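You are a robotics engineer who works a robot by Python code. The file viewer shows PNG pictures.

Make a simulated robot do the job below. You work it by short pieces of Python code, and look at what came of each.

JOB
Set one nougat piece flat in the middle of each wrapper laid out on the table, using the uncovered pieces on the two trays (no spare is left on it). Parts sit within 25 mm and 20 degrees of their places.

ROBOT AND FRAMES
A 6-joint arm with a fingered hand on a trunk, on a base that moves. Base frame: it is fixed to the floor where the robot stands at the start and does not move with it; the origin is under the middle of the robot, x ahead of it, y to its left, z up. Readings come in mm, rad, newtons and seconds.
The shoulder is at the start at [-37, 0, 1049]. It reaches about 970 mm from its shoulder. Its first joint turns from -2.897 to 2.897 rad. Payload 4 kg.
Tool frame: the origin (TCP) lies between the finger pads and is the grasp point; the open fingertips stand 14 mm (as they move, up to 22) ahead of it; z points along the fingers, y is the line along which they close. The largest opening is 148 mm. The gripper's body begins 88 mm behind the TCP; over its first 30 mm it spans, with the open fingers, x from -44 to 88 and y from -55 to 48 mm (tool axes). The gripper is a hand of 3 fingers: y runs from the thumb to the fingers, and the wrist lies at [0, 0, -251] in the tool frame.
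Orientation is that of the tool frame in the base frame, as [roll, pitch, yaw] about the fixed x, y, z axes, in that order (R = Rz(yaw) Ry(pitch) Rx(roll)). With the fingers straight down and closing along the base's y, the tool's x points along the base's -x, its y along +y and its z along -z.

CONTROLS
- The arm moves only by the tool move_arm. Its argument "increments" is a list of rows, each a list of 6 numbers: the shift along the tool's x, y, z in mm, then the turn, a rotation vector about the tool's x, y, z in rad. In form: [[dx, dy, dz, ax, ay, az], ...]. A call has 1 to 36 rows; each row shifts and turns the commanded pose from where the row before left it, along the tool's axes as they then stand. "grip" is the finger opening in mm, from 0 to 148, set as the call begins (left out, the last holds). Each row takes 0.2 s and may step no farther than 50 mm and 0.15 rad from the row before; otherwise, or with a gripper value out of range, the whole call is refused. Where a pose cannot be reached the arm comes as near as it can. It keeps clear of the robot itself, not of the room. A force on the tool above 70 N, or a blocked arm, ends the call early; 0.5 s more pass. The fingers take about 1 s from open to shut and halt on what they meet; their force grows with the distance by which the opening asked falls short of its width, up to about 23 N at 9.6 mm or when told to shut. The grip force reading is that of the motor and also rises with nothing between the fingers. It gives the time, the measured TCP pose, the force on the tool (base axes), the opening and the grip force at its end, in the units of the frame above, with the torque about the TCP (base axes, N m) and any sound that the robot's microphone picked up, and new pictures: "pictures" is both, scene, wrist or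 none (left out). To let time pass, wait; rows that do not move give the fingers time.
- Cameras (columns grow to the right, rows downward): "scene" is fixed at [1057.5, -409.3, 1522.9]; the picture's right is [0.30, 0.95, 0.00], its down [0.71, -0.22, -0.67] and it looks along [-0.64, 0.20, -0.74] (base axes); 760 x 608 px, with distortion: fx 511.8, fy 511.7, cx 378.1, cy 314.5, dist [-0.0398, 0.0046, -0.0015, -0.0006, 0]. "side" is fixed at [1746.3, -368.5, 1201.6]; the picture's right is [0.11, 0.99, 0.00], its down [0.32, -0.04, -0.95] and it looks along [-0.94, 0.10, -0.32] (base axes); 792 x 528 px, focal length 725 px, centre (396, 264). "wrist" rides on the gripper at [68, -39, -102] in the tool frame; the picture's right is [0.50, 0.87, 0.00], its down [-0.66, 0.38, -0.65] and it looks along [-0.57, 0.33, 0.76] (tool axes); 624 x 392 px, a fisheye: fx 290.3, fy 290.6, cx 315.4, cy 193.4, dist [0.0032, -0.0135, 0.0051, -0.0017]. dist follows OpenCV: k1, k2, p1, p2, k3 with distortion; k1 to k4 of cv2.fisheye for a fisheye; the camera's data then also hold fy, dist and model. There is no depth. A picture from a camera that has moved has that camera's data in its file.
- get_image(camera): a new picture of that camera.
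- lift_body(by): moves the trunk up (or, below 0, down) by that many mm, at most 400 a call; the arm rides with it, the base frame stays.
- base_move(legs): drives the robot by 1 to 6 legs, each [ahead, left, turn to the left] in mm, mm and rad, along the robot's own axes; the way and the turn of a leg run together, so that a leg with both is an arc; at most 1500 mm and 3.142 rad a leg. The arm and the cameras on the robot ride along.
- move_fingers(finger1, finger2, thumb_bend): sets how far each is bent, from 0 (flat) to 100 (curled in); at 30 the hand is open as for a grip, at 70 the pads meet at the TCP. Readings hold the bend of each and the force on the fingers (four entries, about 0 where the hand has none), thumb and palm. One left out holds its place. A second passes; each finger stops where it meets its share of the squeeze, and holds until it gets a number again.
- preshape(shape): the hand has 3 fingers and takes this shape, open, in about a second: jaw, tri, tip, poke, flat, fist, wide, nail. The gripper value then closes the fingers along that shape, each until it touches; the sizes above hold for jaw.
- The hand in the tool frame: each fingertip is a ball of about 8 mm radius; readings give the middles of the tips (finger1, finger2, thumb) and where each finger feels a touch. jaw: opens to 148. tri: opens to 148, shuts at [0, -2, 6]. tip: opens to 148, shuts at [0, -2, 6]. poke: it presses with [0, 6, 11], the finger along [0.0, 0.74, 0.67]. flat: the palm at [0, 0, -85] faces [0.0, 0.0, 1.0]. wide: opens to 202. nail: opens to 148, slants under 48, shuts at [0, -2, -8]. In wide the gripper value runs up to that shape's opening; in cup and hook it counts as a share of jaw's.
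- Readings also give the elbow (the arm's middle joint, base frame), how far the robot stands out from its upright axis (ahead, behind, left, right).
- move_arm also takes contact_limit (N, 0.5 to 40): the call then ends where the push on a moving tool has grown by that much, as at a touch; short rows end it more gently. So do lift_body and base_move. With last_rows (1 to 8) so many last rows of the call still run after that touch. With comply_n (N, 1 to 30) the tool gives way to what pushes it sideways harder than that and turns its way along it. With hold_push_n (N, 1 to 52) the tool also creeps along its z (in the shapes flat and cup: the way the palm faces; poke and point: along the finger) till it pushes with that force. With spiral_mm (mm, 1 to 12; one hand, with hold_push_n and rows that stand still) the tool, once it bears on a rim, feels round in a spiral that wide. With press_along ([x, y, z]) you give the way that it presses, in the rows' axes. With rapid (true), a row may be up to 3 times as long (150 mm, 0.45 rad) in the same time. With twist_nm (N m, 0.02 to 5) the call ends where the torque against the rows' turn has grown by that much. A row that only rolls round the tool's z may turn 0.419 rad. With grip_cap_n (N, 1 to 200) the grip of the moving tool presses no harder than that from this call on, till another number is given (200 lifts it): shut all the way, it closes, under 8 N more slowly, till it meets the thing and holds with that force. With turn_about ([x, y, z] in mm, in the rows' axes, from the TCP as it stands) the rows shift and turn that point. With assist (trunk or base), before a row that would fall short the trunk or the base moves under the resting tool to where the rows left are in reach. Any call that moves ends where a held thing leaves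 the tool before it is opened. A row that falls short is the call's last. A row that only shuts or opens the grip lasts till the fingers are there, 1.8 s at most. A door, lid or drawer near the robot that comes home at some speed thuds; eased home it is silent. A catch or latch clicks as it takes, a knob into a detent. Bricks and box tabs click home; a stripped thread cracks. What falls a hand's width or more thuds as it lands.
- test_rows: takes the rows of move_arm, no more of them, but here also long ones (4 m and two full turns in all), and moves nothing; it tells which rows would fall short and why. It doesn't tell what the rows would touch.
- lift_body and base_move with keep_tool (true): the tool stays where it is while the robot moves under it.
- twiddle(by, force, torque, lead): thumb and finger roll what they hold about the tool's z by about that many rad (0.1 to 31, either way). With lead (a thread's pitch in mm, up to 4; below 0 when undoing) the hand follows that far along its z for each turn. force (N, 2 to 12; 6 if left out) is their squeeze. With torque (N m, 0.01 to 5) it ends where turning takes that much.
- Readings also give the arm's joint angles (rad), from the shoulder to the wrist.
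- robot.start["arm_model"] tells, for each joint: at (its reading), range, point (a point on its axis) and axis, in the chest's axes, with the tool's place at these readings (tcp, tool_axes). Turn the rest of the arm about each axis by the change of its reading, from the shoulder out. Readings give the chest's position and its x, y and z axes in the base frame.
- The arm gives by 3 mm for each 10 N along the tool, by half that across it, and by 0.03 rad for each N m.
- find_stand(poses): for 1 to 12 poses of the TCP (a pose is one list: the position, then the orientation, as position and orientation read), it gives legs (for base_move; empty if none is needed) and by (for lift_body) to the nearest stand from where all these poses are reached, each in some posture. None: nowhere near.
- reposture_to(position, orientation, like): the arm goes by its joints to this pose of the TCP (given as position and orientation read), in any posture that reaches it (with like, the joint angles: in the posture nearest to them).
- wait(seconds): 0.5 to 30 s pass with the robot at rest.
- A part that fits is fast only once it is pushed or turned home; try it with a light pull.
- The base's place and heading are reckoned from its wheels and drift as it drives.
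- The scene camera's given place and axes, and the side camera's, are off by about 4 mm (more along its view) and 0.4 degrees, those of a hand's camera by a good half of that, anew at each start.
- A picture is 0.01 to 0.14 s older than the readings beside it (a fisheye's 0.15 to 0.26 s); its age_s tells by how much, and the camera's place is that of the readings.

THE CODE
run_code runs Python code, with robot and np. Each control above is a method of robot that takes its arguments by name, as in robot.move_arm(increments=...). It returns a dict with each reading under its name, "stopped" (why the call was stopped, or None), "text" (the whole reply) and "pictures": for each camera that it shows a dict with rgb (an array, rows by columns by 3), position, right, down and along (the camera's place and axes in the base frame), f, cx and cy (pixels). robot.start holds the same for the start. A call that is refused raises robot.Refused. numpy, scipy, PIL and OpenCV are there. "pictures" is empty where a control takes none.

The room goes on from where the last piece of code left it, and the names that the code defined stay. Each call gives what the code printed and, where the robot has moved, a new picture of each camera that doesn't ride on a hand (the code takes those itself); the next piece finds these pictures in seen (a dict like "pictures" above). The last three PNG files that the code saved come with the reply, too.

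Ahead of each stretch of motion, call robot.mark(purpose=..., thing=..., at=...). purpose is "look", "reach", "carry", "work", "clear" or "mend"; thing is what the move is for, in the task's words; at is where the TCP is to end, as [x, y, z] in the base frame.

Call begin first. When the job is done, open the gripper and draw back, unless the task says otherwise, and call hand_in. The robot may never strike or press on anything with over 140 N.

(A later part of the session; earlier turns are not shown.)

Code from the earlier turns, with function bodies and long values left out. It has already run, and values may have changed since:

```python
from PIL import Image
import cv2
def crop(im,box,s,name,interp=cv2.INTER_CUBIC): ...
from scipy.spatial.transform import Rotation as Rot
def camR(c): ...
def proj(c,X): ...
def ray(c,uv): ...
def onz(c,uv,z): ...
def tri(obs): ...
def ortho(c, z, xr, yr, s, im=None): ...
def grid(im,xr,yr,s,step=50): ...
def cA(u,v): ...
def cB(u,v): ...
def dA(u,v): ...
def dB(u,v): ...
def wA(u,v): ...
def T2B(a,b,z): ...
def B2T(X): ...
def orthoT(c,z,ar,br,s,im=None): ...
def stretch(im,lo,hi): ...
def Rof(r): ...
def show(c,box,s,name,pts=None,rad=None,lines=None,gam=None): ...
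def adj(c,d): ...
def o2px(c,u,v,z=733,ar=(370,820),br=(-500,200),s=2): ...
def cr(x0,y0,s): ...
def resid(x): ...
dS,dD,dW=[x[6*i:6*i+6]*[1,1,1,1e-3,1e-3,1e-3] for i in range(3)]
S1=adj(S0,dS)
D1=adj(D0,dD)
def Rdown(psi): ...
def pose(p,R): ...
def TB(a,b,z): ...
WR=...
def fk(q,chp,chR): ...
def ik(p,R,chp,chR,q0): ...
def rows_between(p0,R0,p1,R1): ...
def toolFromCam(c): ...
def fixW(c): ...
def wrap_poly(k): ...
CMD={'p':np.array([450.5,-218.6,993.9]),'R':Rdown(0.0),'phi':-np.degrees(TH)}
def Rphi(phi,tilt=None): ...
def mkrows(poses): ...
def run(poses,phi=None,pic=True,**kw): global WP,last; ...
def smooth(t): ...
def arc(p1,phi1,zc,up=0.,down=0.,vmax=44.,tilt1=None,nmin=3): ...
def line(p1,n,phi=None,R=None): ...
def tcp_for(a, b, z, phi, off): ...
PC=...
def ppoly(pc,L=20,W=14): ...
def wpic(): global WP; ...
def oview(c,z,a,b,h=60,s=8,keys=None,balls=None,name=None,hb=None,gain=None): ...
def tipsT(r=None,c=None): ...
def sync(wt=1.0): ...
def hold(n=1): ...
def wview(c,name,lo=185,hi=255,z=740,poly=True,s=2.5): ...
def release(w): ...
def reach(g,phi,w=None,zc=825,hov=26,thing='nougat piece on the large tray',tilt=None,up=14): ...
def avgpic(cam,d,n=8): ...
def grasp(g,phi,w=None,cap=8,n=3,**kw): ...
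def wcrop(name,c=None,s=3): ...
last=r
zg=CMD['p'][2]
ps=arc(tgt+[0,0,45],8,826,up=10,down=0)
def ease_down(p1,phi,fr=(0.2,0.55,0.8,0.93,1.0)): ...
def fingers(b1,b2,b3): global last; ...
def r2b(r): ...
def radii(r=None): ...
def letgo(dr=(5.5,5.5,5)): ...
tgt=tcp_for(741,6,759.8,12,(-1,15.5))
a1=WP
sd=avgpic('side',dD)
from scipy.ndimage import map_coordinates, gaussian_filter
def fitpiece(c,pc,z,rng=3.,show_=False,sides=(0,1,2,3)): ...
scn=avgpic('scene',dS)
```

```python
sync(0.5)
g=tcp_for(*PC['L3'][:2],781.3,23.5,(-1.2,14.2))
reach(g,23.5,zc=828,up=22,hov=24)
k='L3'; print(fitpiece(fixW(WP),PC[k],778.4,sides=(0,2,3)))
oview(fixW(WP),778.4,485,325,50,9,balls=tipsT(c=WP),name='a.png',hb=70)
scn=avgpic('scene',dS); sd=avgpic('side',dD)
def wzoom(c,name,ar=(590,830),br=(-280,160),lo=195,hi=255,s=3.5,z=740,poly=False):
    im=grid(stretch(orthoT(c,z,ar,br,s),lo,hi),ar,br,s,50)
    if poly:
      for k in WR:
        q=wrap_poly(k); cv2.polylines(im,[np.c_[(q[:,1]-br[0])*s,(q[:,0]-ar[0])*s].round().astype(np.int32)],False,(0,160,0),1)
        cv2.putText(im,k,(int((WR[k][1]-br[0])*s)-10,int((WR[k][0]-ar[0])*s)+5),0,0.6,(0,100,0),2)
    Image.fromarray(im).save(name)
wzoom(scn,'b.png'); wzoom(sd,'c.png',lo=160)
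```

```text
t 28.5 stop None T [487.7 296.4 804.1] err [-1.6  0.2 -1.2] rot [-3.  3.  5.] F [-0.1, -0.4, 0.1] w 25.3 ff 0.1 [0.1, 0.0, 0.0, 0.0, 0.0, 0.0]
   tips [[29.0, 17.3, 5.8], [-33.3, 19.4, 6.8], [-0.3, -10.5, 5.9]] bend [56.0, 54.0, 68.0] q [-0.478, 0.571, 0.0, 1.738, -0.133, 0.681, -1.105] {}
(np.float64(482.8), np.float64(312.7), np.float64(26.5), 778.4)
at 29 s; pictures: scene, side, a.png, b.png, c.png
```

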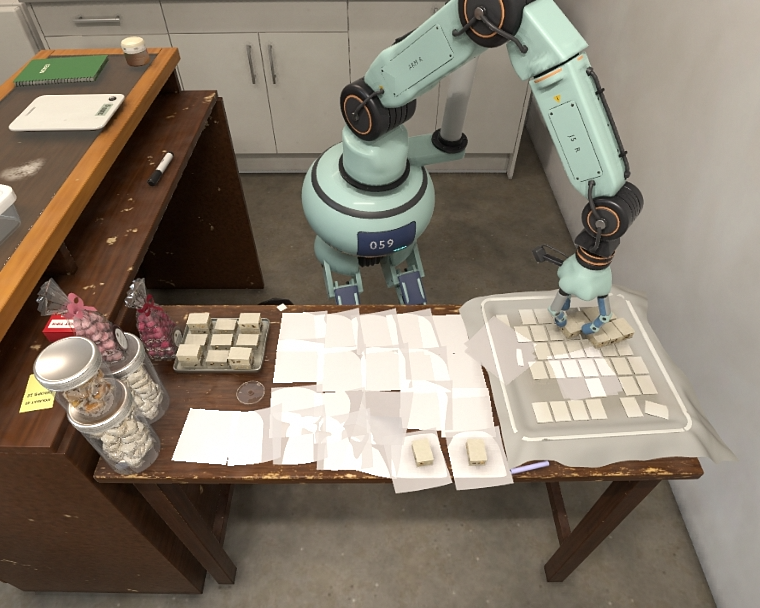

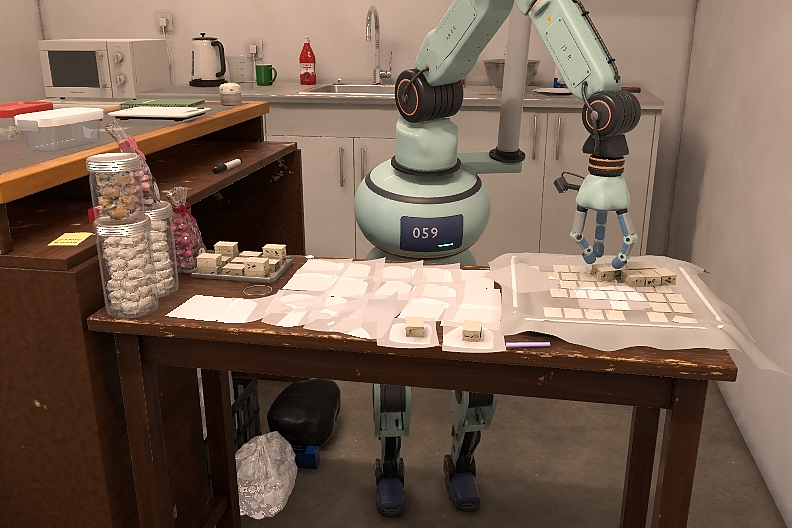

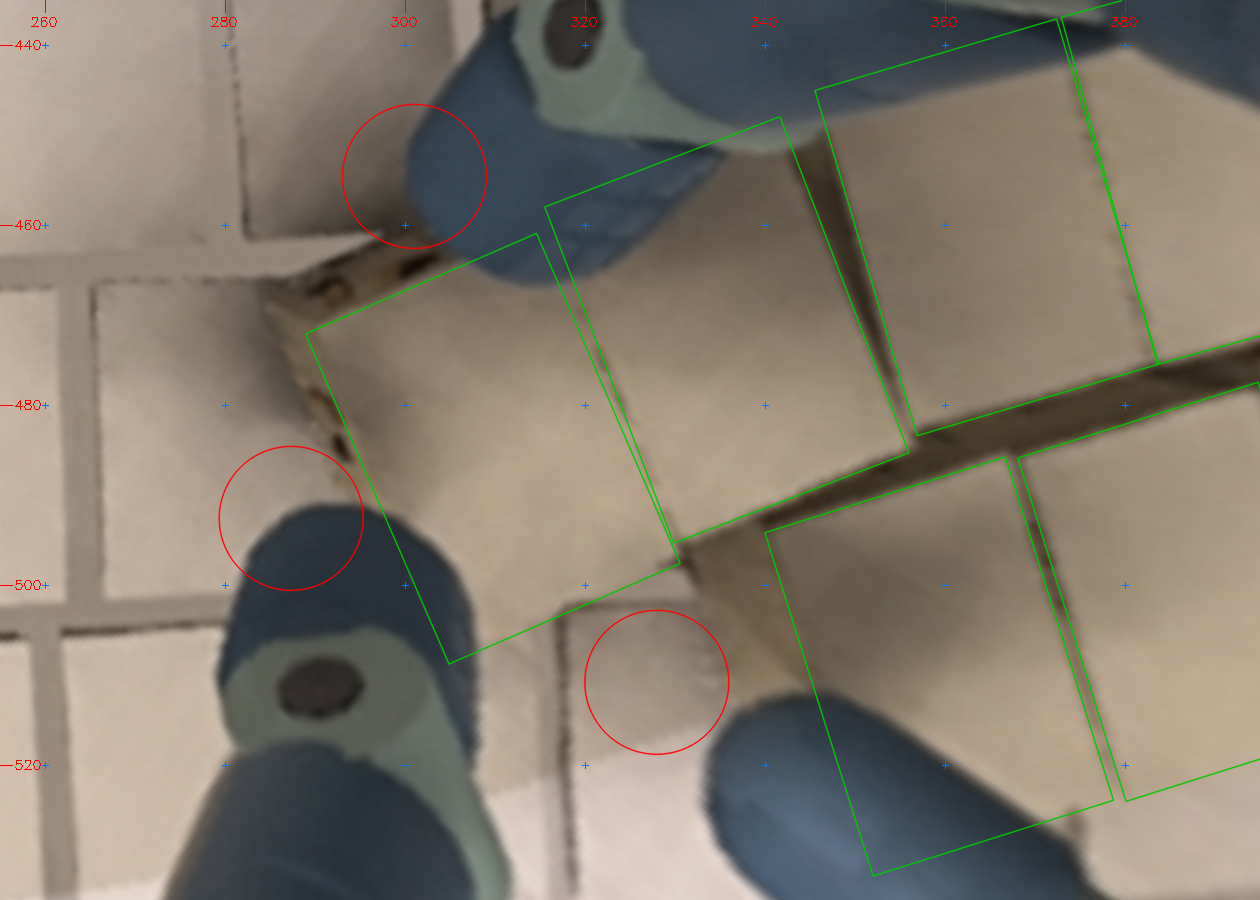

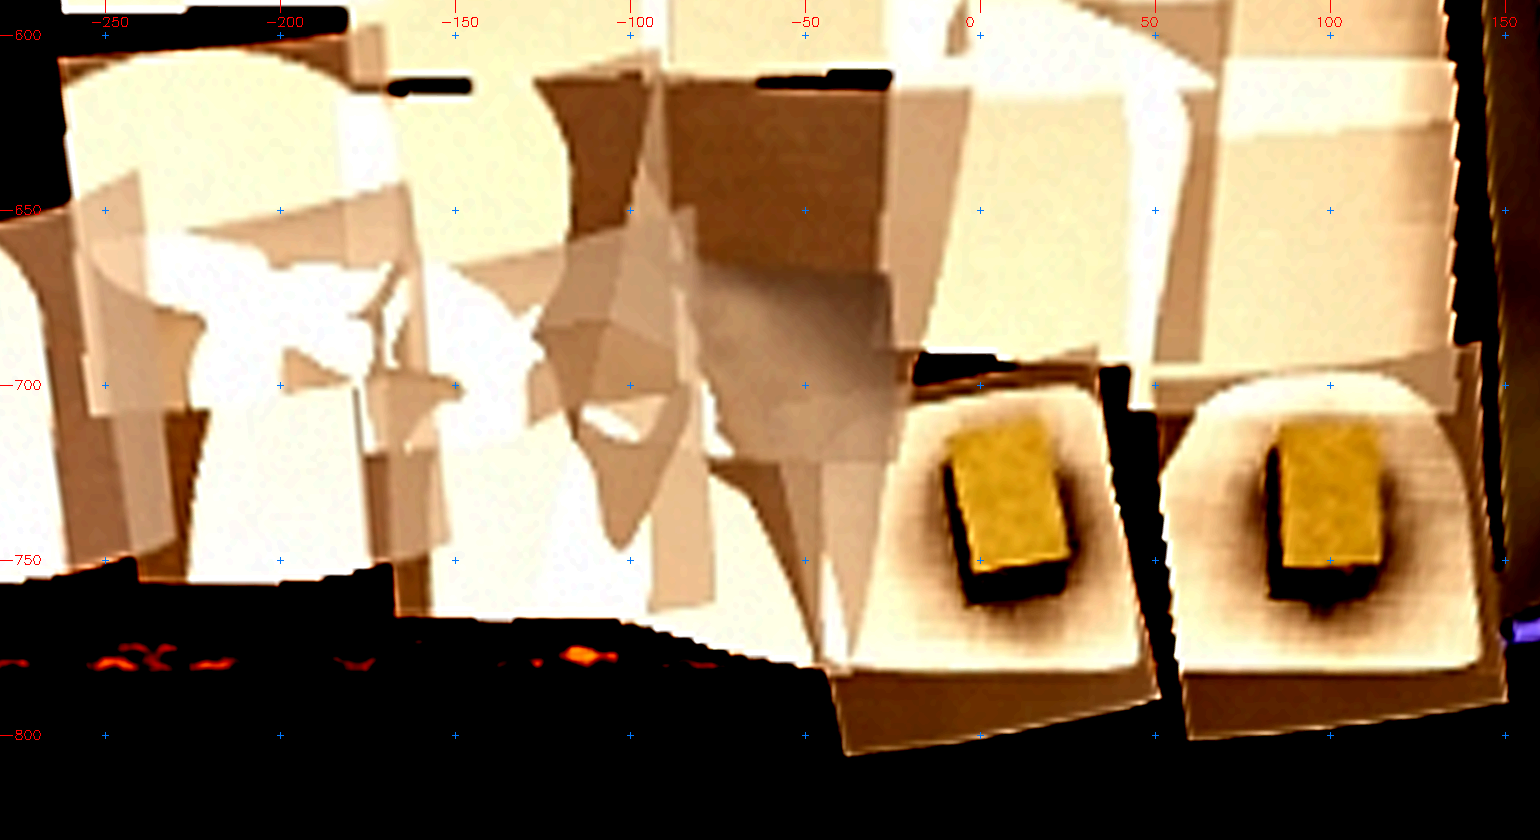

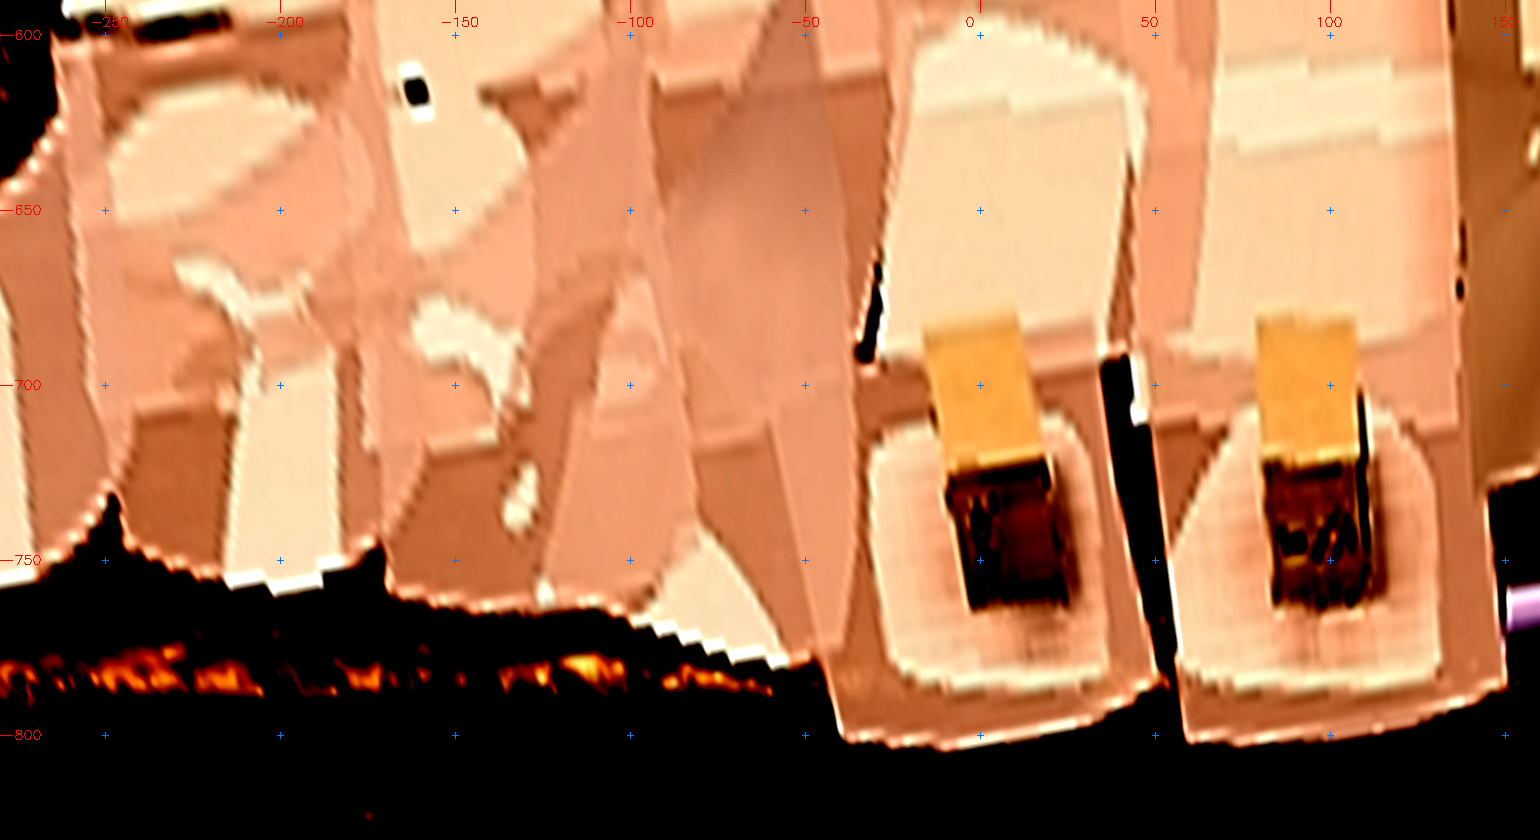

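```python
WR['46']=(746,-2,10); WR['47']=(746,99,5); WR['45']=(723,-68,-13); WR['33']=(666,-55,-10)
g=tcp_for(484.6,310,781.3,23.5,(-1.2,14.2))
run(line(g,3,phi=23.5),phi=23.5)
wpic(); a1=WP
fingers(*r2b([27.6,30.5,5.0]))
wpic(); sync(0.5)
Image.fromarray(cv2.resize(np.vstack([a1['rgb'][60:260,150:480],WP['rgb'][60:260,150:480]]),None,fx=3.2,fy=3.2,interpolation=cv2.INTER_CUBIC)).save('a.png')
```

```text
t 29.6 stop None T [490.8 295.7 782.2] err [ 1.6 -0.8  0.9] rot [ 3. -2. -6.] F [-0.4, -0.3, 0.0] w 25.3 ff 0.1 [0.0, 0.1, 0.1, 0.0, 0.0, 0.0]
   tips [[29.0, 17.3, 5.8], [-33.3, 19.4, 6.8], [-0.3, -10.5, 5.9]] bend [56.0, 54.0, 68.0] q [-0.469, 0.611, 0.0, 1.742, -0.138, 0.63, -1.098] {}
t 30.8 stop None T [490.8 295.8 782.6] F [0.0, 0.0, 0.5] w 17.7 [2.7, 2.1, 0.1, 0.0, 0.9, 0.1] tips [[24.7, 13.6, 6.2], [-27.6, 16.0, 6.7], [0.6, -6.6, 5.1]] bend [59.0, 56.0, 70.0] [[18.8, 13.8, 6.0], [-22.2, 16.8, 7.1], [0.0, -0.2, 6.2]]
at 31 s; pictures: scene, side, a.png
```

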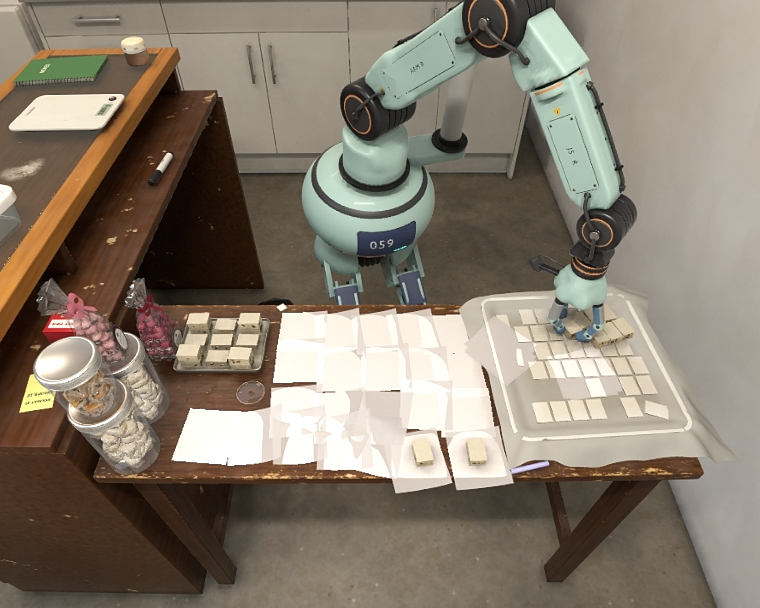

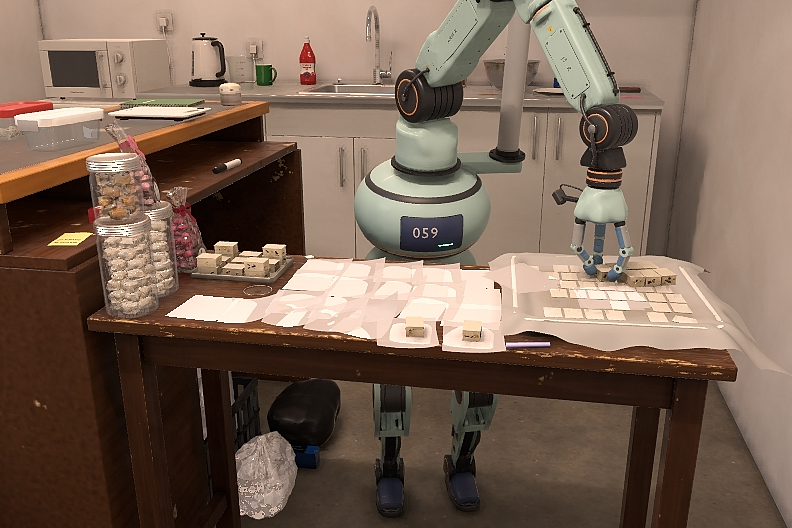

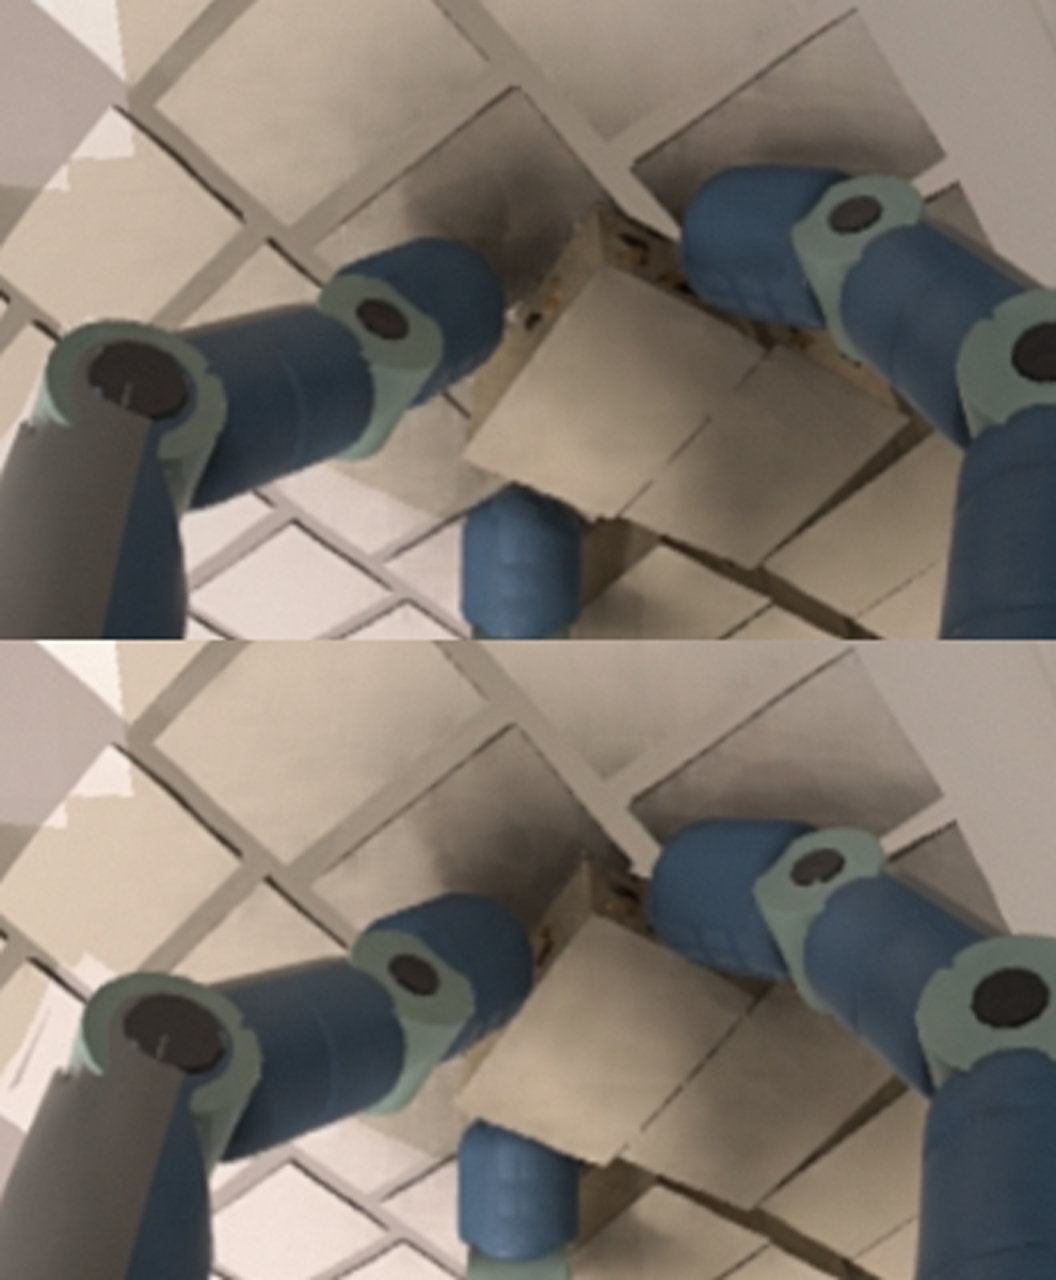

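```python
def reach(g,phi,w=None,zc=825,hov=24,thing='nougat piece on the large tray',tilt=None,up=22):
    robot.mark(purpose='reach',thing=thing,at=g.round().tolist())
    ps=arc(g+[0,0,hov],phi,zc,up=up,down=5,tilt1=tilt)
    t=robot.test_rows(increments=mkrows(ps))['text']
    assert t.startswith('every row'),t
    kw={} if w is None else {'grip':w}
    run(ps,phi=phi,**kw); CMD['tilt']=CMD['tilt_next']
    wpic()
def carry(tgt,phi,zc=825,up=12,slow=30,tilt=None,steps=(0.4,0.7,0.9,1.0),pre=None):
    robot.mark(purpose='carry',thing='nougat piece to its wrapper',at=tgt.round().tolist())
    ps=[]
    keep=dict(CMD)
    if pre: 
        ps=list(pre); CMD['p'],CMD['R']=ps[-1]
    ps+=arc(tgt+[0,0,slow],phi,zc,up=up,down=0,tilt1=tilt); tn=CMD['tilt_next']
    CMD.update(keep)
    R=ps[-1][1]
    ps+=[(tgt+[0,0,slow*(1-f)],R) for f in steps]
    t=robot.test_rows(increments=mkrows(ps))['text']
    assert t.startswith('every row'),t
    run(ps,phi=phi); CMD['tilt']=tn
    wpic()
del PC['L3']
tgt=tcp_for(724,-63,761.5,-9,(-1.5,14.3))
carry(tgt,-9,zc=845,slow=58,steps=(.25,.45,.62,.76,.87,.95,1))
Image.fromarray(cv2.resize(WP['rgb'],None,fx=2.5,fy=2.5,interpolation=cv2.INTER_CUBIC)).save('a.png')
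sd=avgpic('side',dD)
crop(stretch(sd['rgb'],60,255),(290,260,470,360),8,'b.png');
```

```text
t 35.3 stop None T [721.8 -76.2 762.2] err [1.5 0.7 0.7] rot [ 2. -4. -1.] F [-0.2, -0.6, 0.1] w 17.7 ff 2.2 [2.1, 1.9, 0.0, 0.1, 0.3, 0.0]
   tips [[24.9, 14.6, 7.5], [-27.4, 16.8, 7.0], [0.5, -6.7, 6.1]] bend [58.0, 56.0, 70.0] q [0.321, 0.805, 0.0, 1.37, 0.082, 0.794, -1.484] {'touch': [[17.9, 14.6, 7.3], [-21.5, 17.8, 7.2], [-0.1, 0.9, 4.8]]}
at 36 s; pictures: scene, side, a.png, b.png
```

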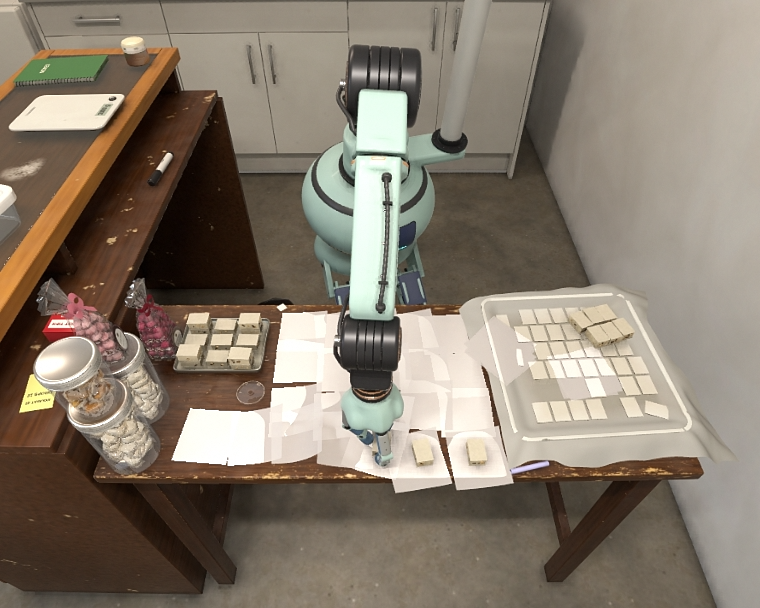

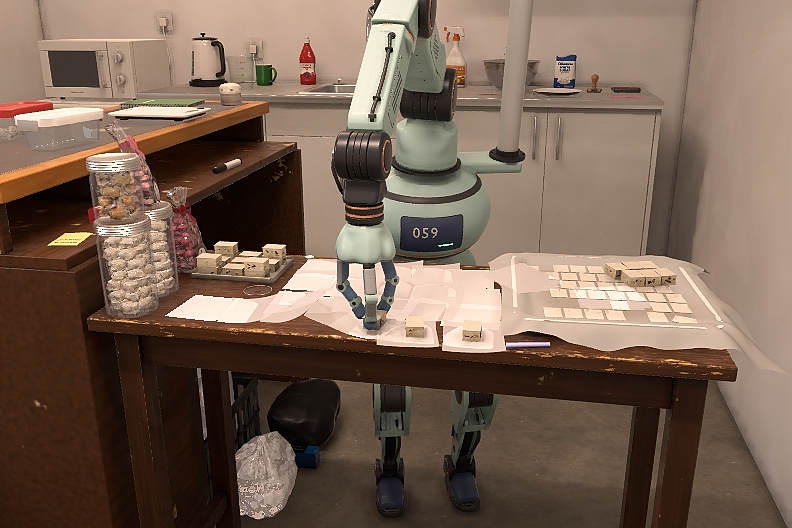

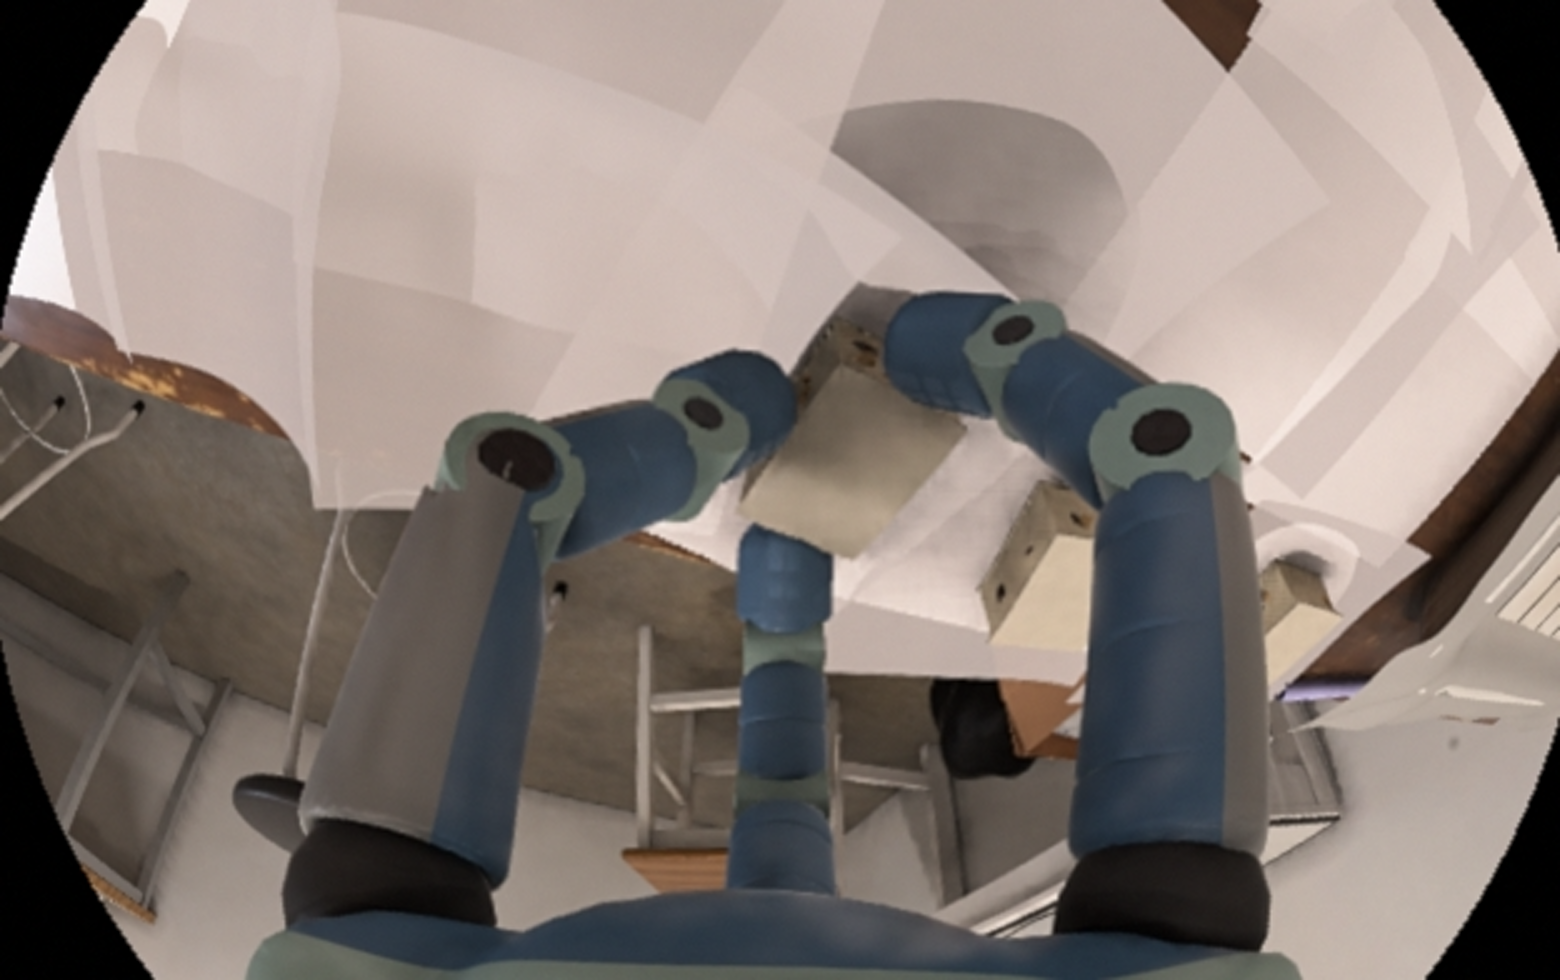

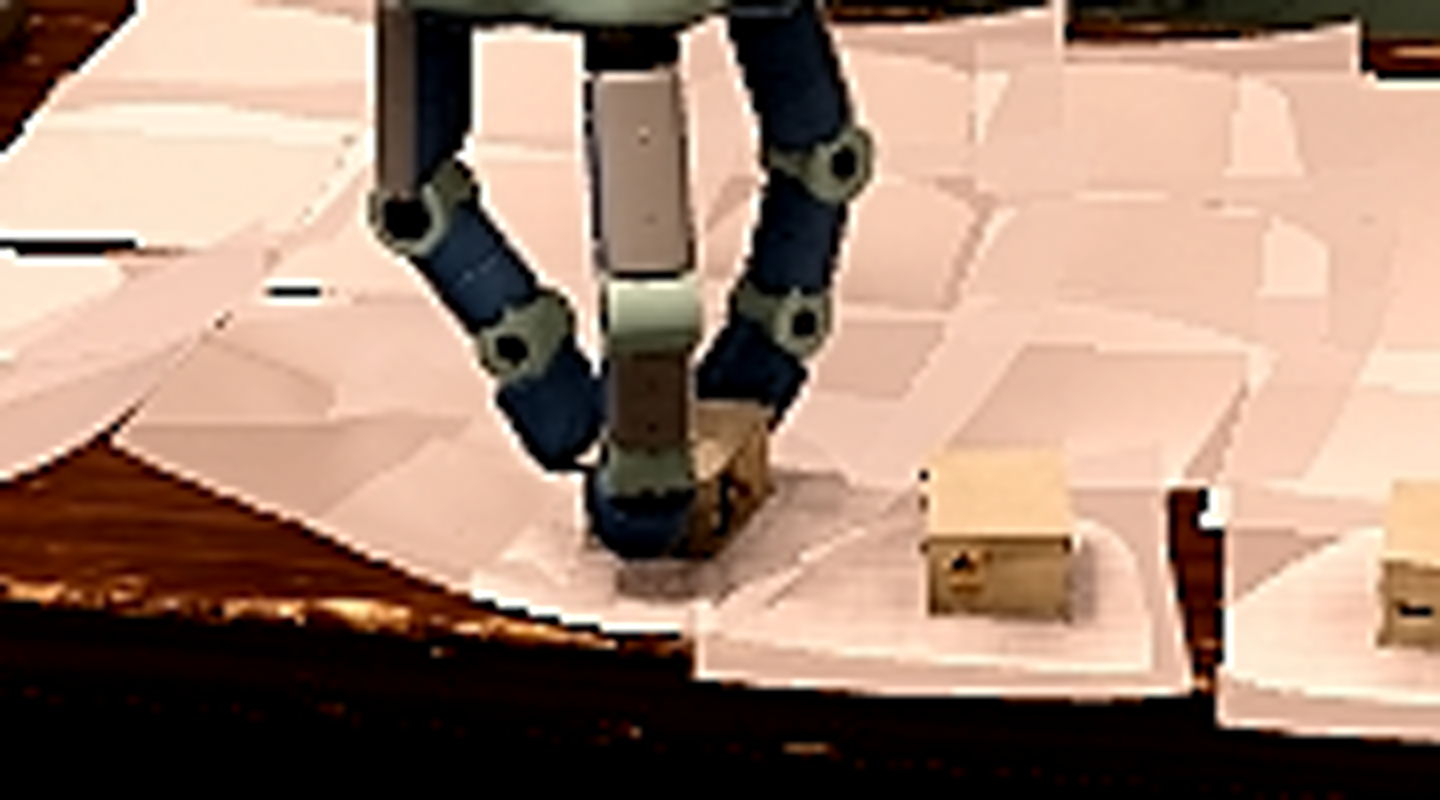

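```python
letgo((5,4.5,4.5))
wpic()
Image.fromarray(cv2.resize(WP['rgb'],None,fx=2.5,fy=2.5,interpolation=cv2.INTER_CUBIC)).save('a.png')
sd=avgpic('side',dD); scn=avgpic('scene',dS)
crop(stretch(sd['rgb'],60,255),(230,260,450,360),7,'b.png')
for k in ['L4','L5','L6','M1','M2','M3']:
    PC[k]=fitpiece(scn,PC[k],778.4); print(k,PC[k])
oview(scn,778.4,480,370,65,8,name='c.png',hb=80);
```

```text
t 36.5 stop None T [721.7 -76.2 762.2] F [0.6, -0.3, 0.1] w 25.6 [0.0, 0.0, 0.0, 0.0, 0.1, 0.0] tips [[28.6, 17.5, 5.5], [-33.3, 18.9, 6.0], [-0.1, -10.9, 6.5]] bend [56.0, 54.0, 68.0] None
L4 (np.float64(471.9), np.float64(336.2), np.float64(22.5), 778.4)
L5 (np.float64(460.2), np.float64(364.9), np.float64(18.0), 778.4)
L6 (np.float64(452.4), np.float64(392.0), np.float64(16.5), 778.4)
M1 (np.float64(509.0), np.float64(359.3), np.float64(17.5), 778.4)
M2 (np.float64(501.0), np.float64(387.4), np.float64(17.5), 778.4)
M3 (np.float64(490.2), np.float64(415.3), np.float64(19.0), 778.4)
at 37 s; pictures: scene, side, a.png, b.png, c.png
```

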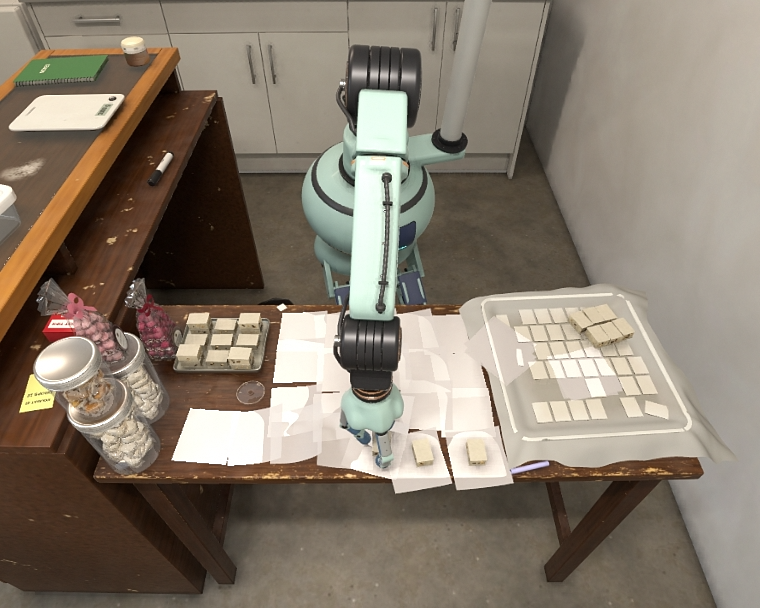

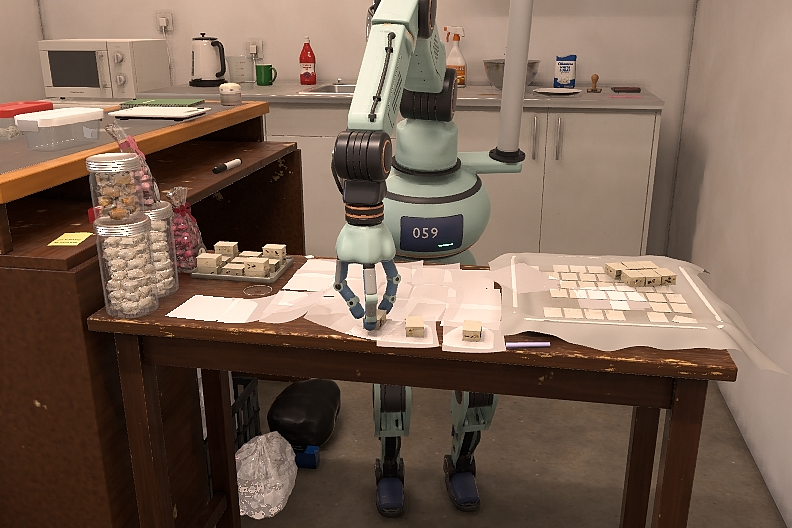

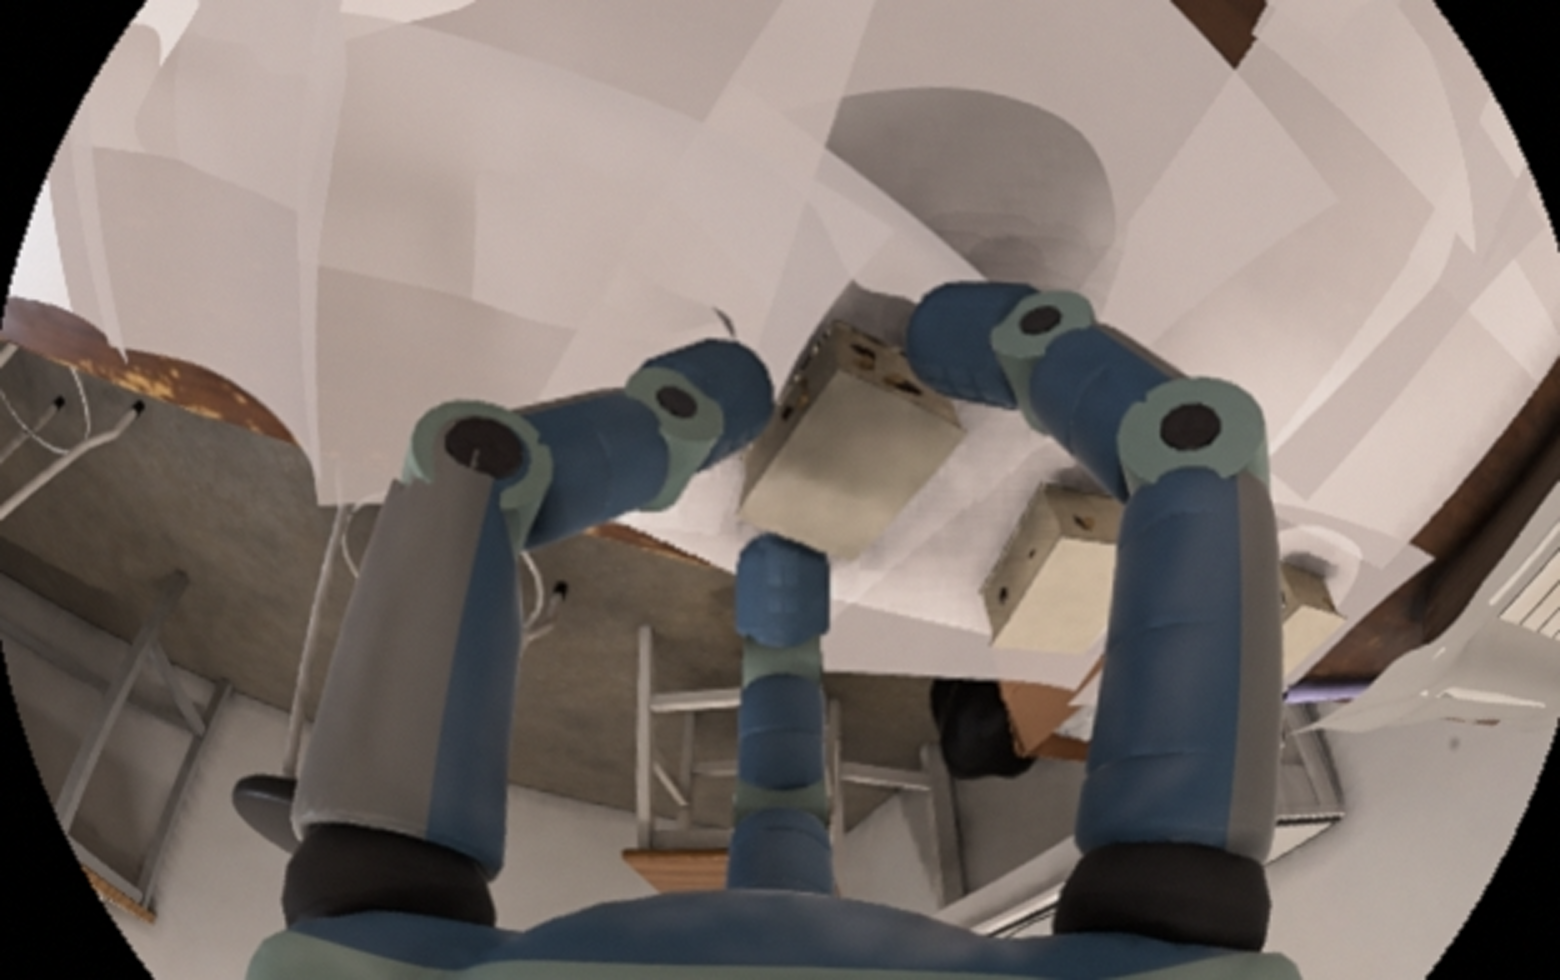

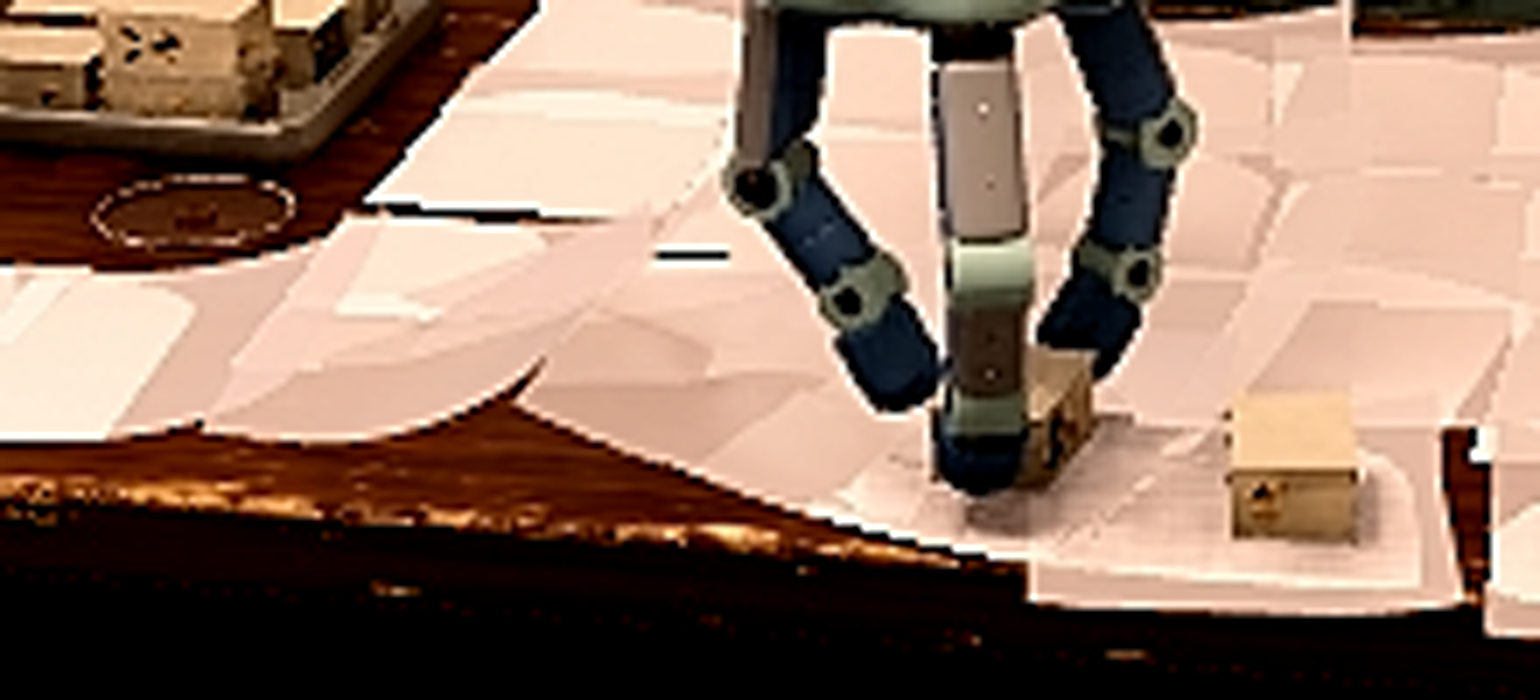

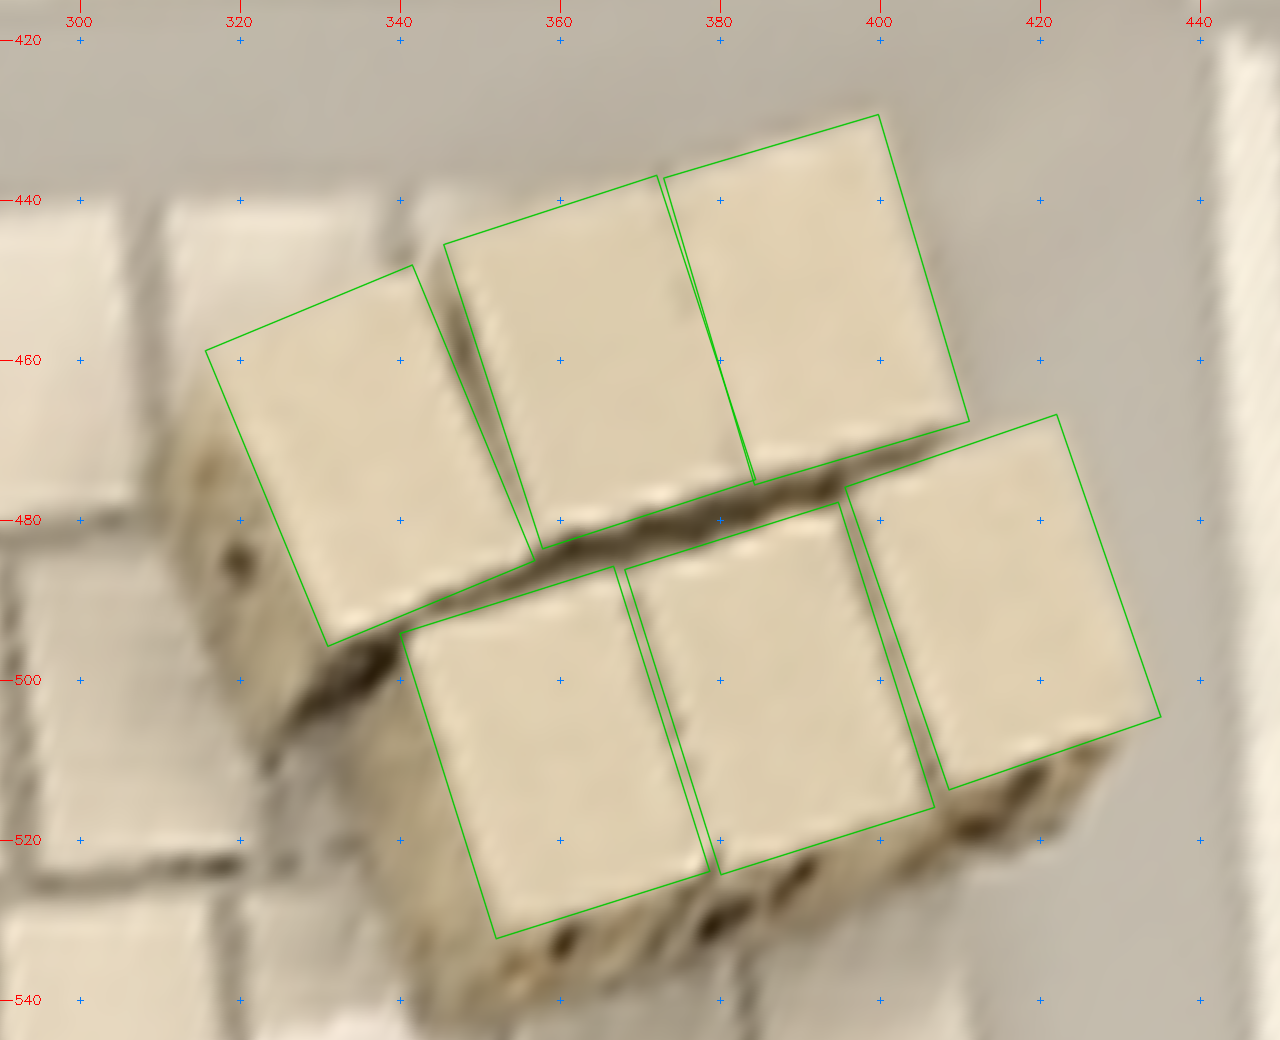

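```python
for n,s,d in [('rim far-left corner',(120,135),(168,112)),('rim right far',(838,131),(996,160)),('rim near-left end',(316,817),(228,420)),('rim left end',(280,780),(177,358)),('spare tip',(27,372),(10,195))]:
    X,e=tri([(S1,cB(*s)),(D1,dB(*d))]); print(n,B2T(X).round(1),e)
from scipy.optimize import linprog, minimize, differential_evolution
def sdf(pc,q):
    t=np.radians(pc[2]); u=np.array([np.cos(t),np.sin(t)]); v=np.array([-u[1],u[0]])
    d=np.asarray(q)-np.array(pc[:2]); x=np.abs(d@u)-20; y=np.abs(d@v)-14
    return np.hypot(np.maximum(x,0),np.maximum(y,0))+np.minimum(np.maximum(x,y),0)
def dirs(phi): 
    t=np.radians(phi+np.array([150,30,-90.])); return np.c_[np.cos(t),np.sin(t)]
def rfor(pc,H,d,dist):
    rs=np.linspace(75,-6,325); s=sdf(pc,np.asarray(H)+rs[:,None]*d)-dist
    i=np.argmax(s<0)
    if s[i]>=0 or i==0: return np.nan
    return rs[i-1]+(rs[i]-rs[i-1])*s[i-1]/(s[i-1]-s[i])
def egg(H,d,r): return np.array([np.asarray(H)+(r+e)*d for e in (0,2,3.8)])
def report(k,H,phi,pre,others=None):
    pc=PC[k]; D=dirs(phi); t=np.radians(pc[2]); U=np.array([[np.cos(t),np.sin(t)],[-np.sin(t),np.cos(t)]])
    others=[o for o in (others or PC) if o!=k and abs(PC[o][3]-pc[3])<6]
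    for i in range(3):
        rc=rfor(pc,H,D[i],8.1); q=np.asarray(H)+rc*D[i]
        sw=np.concatenate([egg(H,D[i],r) for r in np.linspace(min(rc,pre[i]),pre[i],8)])
        cl=min([(round(float(sdf(PC[o],sw).min()-8),1),o) for o in others]+[(99,'')])
        print('  f%d touch r %.1f at uv %s  pre r %.1f own gap %.1f  others %s'%(i+1,rc,(U@(q-pc[:2])).round(1),pre[i],sdf(pc,np.asarray(H)+pre[i]*D[i])-8,cl))
def uv2ab(pc,u,v):
    t=np.radians(pc[2]); return np.array(pc[:2])+u*np.array([np.cos(t),np.sin(t)])+v*np.array([-np.sin(t),np.cos(t)])
PC['L4']=(471.8,336.0,21.5,778.4); PC['L5']=(460.2,364.8,17,778.4); PC['L6']=(452.4,391.8,16,778.4)
for al,vA in [(8,-12.5),(10,-12.5),(6,-12)]:
    H=uv2ab(PC['L4'],-23.3,vA+51.3*np.tan(np.radians(al))); phi=PC['L4'][2]-al-30
    print(al,vA,H.round(1),phi); report('L4',H,phi,[56,56,56])
```

```text
rim far-left corner [414.  149.9 766.8] [array([-1.1,  0.5]), array([ 1.2, -0.5])]
rim right far [408.  455.7 762.8] [array([-0.4,  0.2]), array([ 0.4, -0.2])]
rim near-left end [725.3 175.6 766.7] [array([ 0.9, -0.3]), array([-0.9,  0.3])]
rim left end [721.9 159.8 784.9] [array([ 0.5, -0.1]), array([-0.5,  0.2])]
spare tip [542.5  97.  773. ] [array([-0.5,  0.2]), array([ 0.5, -0.2])]
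8 -12.5 [452.1 322.5] -16.5
  f1 touch r 12.8 at uv [-28.1   6.6]  pre r 56.0 own gap 32.7  others (2.9, 'L5')
  f2 touch r 51.9 at uv [ 28.1 -12.5]  pre r 56.0 own gap 4.2  others (-0.4, 'M1')
  f3 touch r 7.8 at uv [-28.1 -11.4]  pre r 56.0 own gap 43.8  others (22.9, 'L5')
10 -12.5 [451.4 324.2] -18.5
  f1 touch r 14.0 at uv [-28.1   9.7]  pre r 56.0 own gap 33.7  others (1.5, 'L5')
  f2 touch r 52.2 at uv [ 28.1 -12.5]  pre r 56.0 own gap 3.8  others (-0.4, 'M1')
  f3 touch r 7.5 at uv [-28.1  -9.2]  pre r 56.0 own gap 42.9  others (20.7, 'L5')
6 -12 [452.5 321.3] -14.5
  f1 touch r 11.8 at uv [-28.1   4.2]  pre r 56.0 own gap 32.2  others (4.1, 'L5')
  f2 touch r 51.7 at uv [ 28.1 -12. ]  pre r 56.0 own gap 4.4  others (-0.9, 'M1')
  f3 touch r 8.2 at uv [-28.1 -13.2]  pre r 56.0 own gap 44.4  others (24.6, 'L5')
at 37 s; pictures: none, as the robot has not moved
```

```python
FOFF=np.array([0,1.5,0.])
def fing(r): return fingers(*np.clip(r2b(np.array(r,float)-FOFF),0,100))
def planC(k,sgn,al,vA,role,Hu=23.3):
    """single finger A on the end sgn (+1 near, -1 far) at side offset vA, leaning by al toward that side"""
    pc=PC[k]; s=np.sign(vA) if vA else 1
    H=uv2ab(pc,-sgn*Hu,vA-s*(28+Hu)*np.tan(np.radians(al)))
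    dA_=pc[2]+(0 if sgn>0 else 180)+s*sgn*al
    return H,dA_-[150,30,-90][role]
H,phi=planC('L4',1,6,-9.5,1); print(H,phi)
report('L4',H,phi,[18,56,12.5])
H0=H+(uv2ab(PC['L4'],0,-6.5)-PC['L4'][:2]); report('L4',H0,phi,[18,56,12.5])
reach(TB(*H0,780.8),phi,zc=850,up=45,hov=22)
fing([18,56,12.5]); wpic()
oview(fixW(WP),778.4,472,345,50,9,balls=tipsT(c=WP),name='a.png',hb=65)
scn=avgpic('scene',dS); sd=avgpic('side',dD)
wzoom(scn,'b.png'); crop(stretch(sd['rgb'],100,255),(230,260,510,360),5.5,'c.png');
```

```text
[451.62691368 323.63822394] -14.5
  f1 touch r 11.8 at uv [-28.1   6.7]  pre r 18.0 own gap 2.6  others (3.1, 'L5')
  f2 touch r 51.7 at uv [28.1 -9.5]  pre r 56.0 own gap 4.4  others (-3.4, 'M1')
  f3 touch r 8.2 at uv [-28.1 -10.7]  pre r 12.5 own gap 2.6  others (22.2, 'L5')
  f1 touch r 11.8 at uv [-28.1   0.2]  pre r 18.0 own gap 2.6  others (6.4, 'L5')
  f2 touch r 51.4 at uv [ 27.9 -16. ]  pre r 56.0 own gap 4.6  others (3.0, 'M1')
  f3 touch r 7.4 at uv [-27.7 -16.6]  pre r 12.5 own gap 4.6  others (27.9, 'L5')
t 39.9 stop None T [452.4 316.1 803. ] err [-1.6 -1.5  0.2] rot [ 1. -2. -3.] F [0.4, -0.6, 0.5] w 26.4 ff 0.1 [0.0, 0.0, 0.0, 0.1, 0.0, 0.1]
   tips [[28.6, 17.5, 5.5], [-33.3, 18.9, 6.0], [0.1, -11.3, 7.3]] bend [56.0, 54.0, 67.0] q [-0.553, 0.557, 0.0, 1.789, -0.159, 0.644, -0.339] {}
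t 41.2 stop None T [452.6 315.8 803.3] F [1.0, 0.3, 0.0] w 17.3 [0.0, 0.1, 0.0, 0.0, 0.0, 0.0] tips [[19.5, 11.8, 7.5], [-47.2, 26.9, 6.8], [-0.3, -14.6, 6.1]] bend [61.0, 45.0, 68.0] None
at 41 s; pictures: scene, side, a.png, b.png, c.png
```

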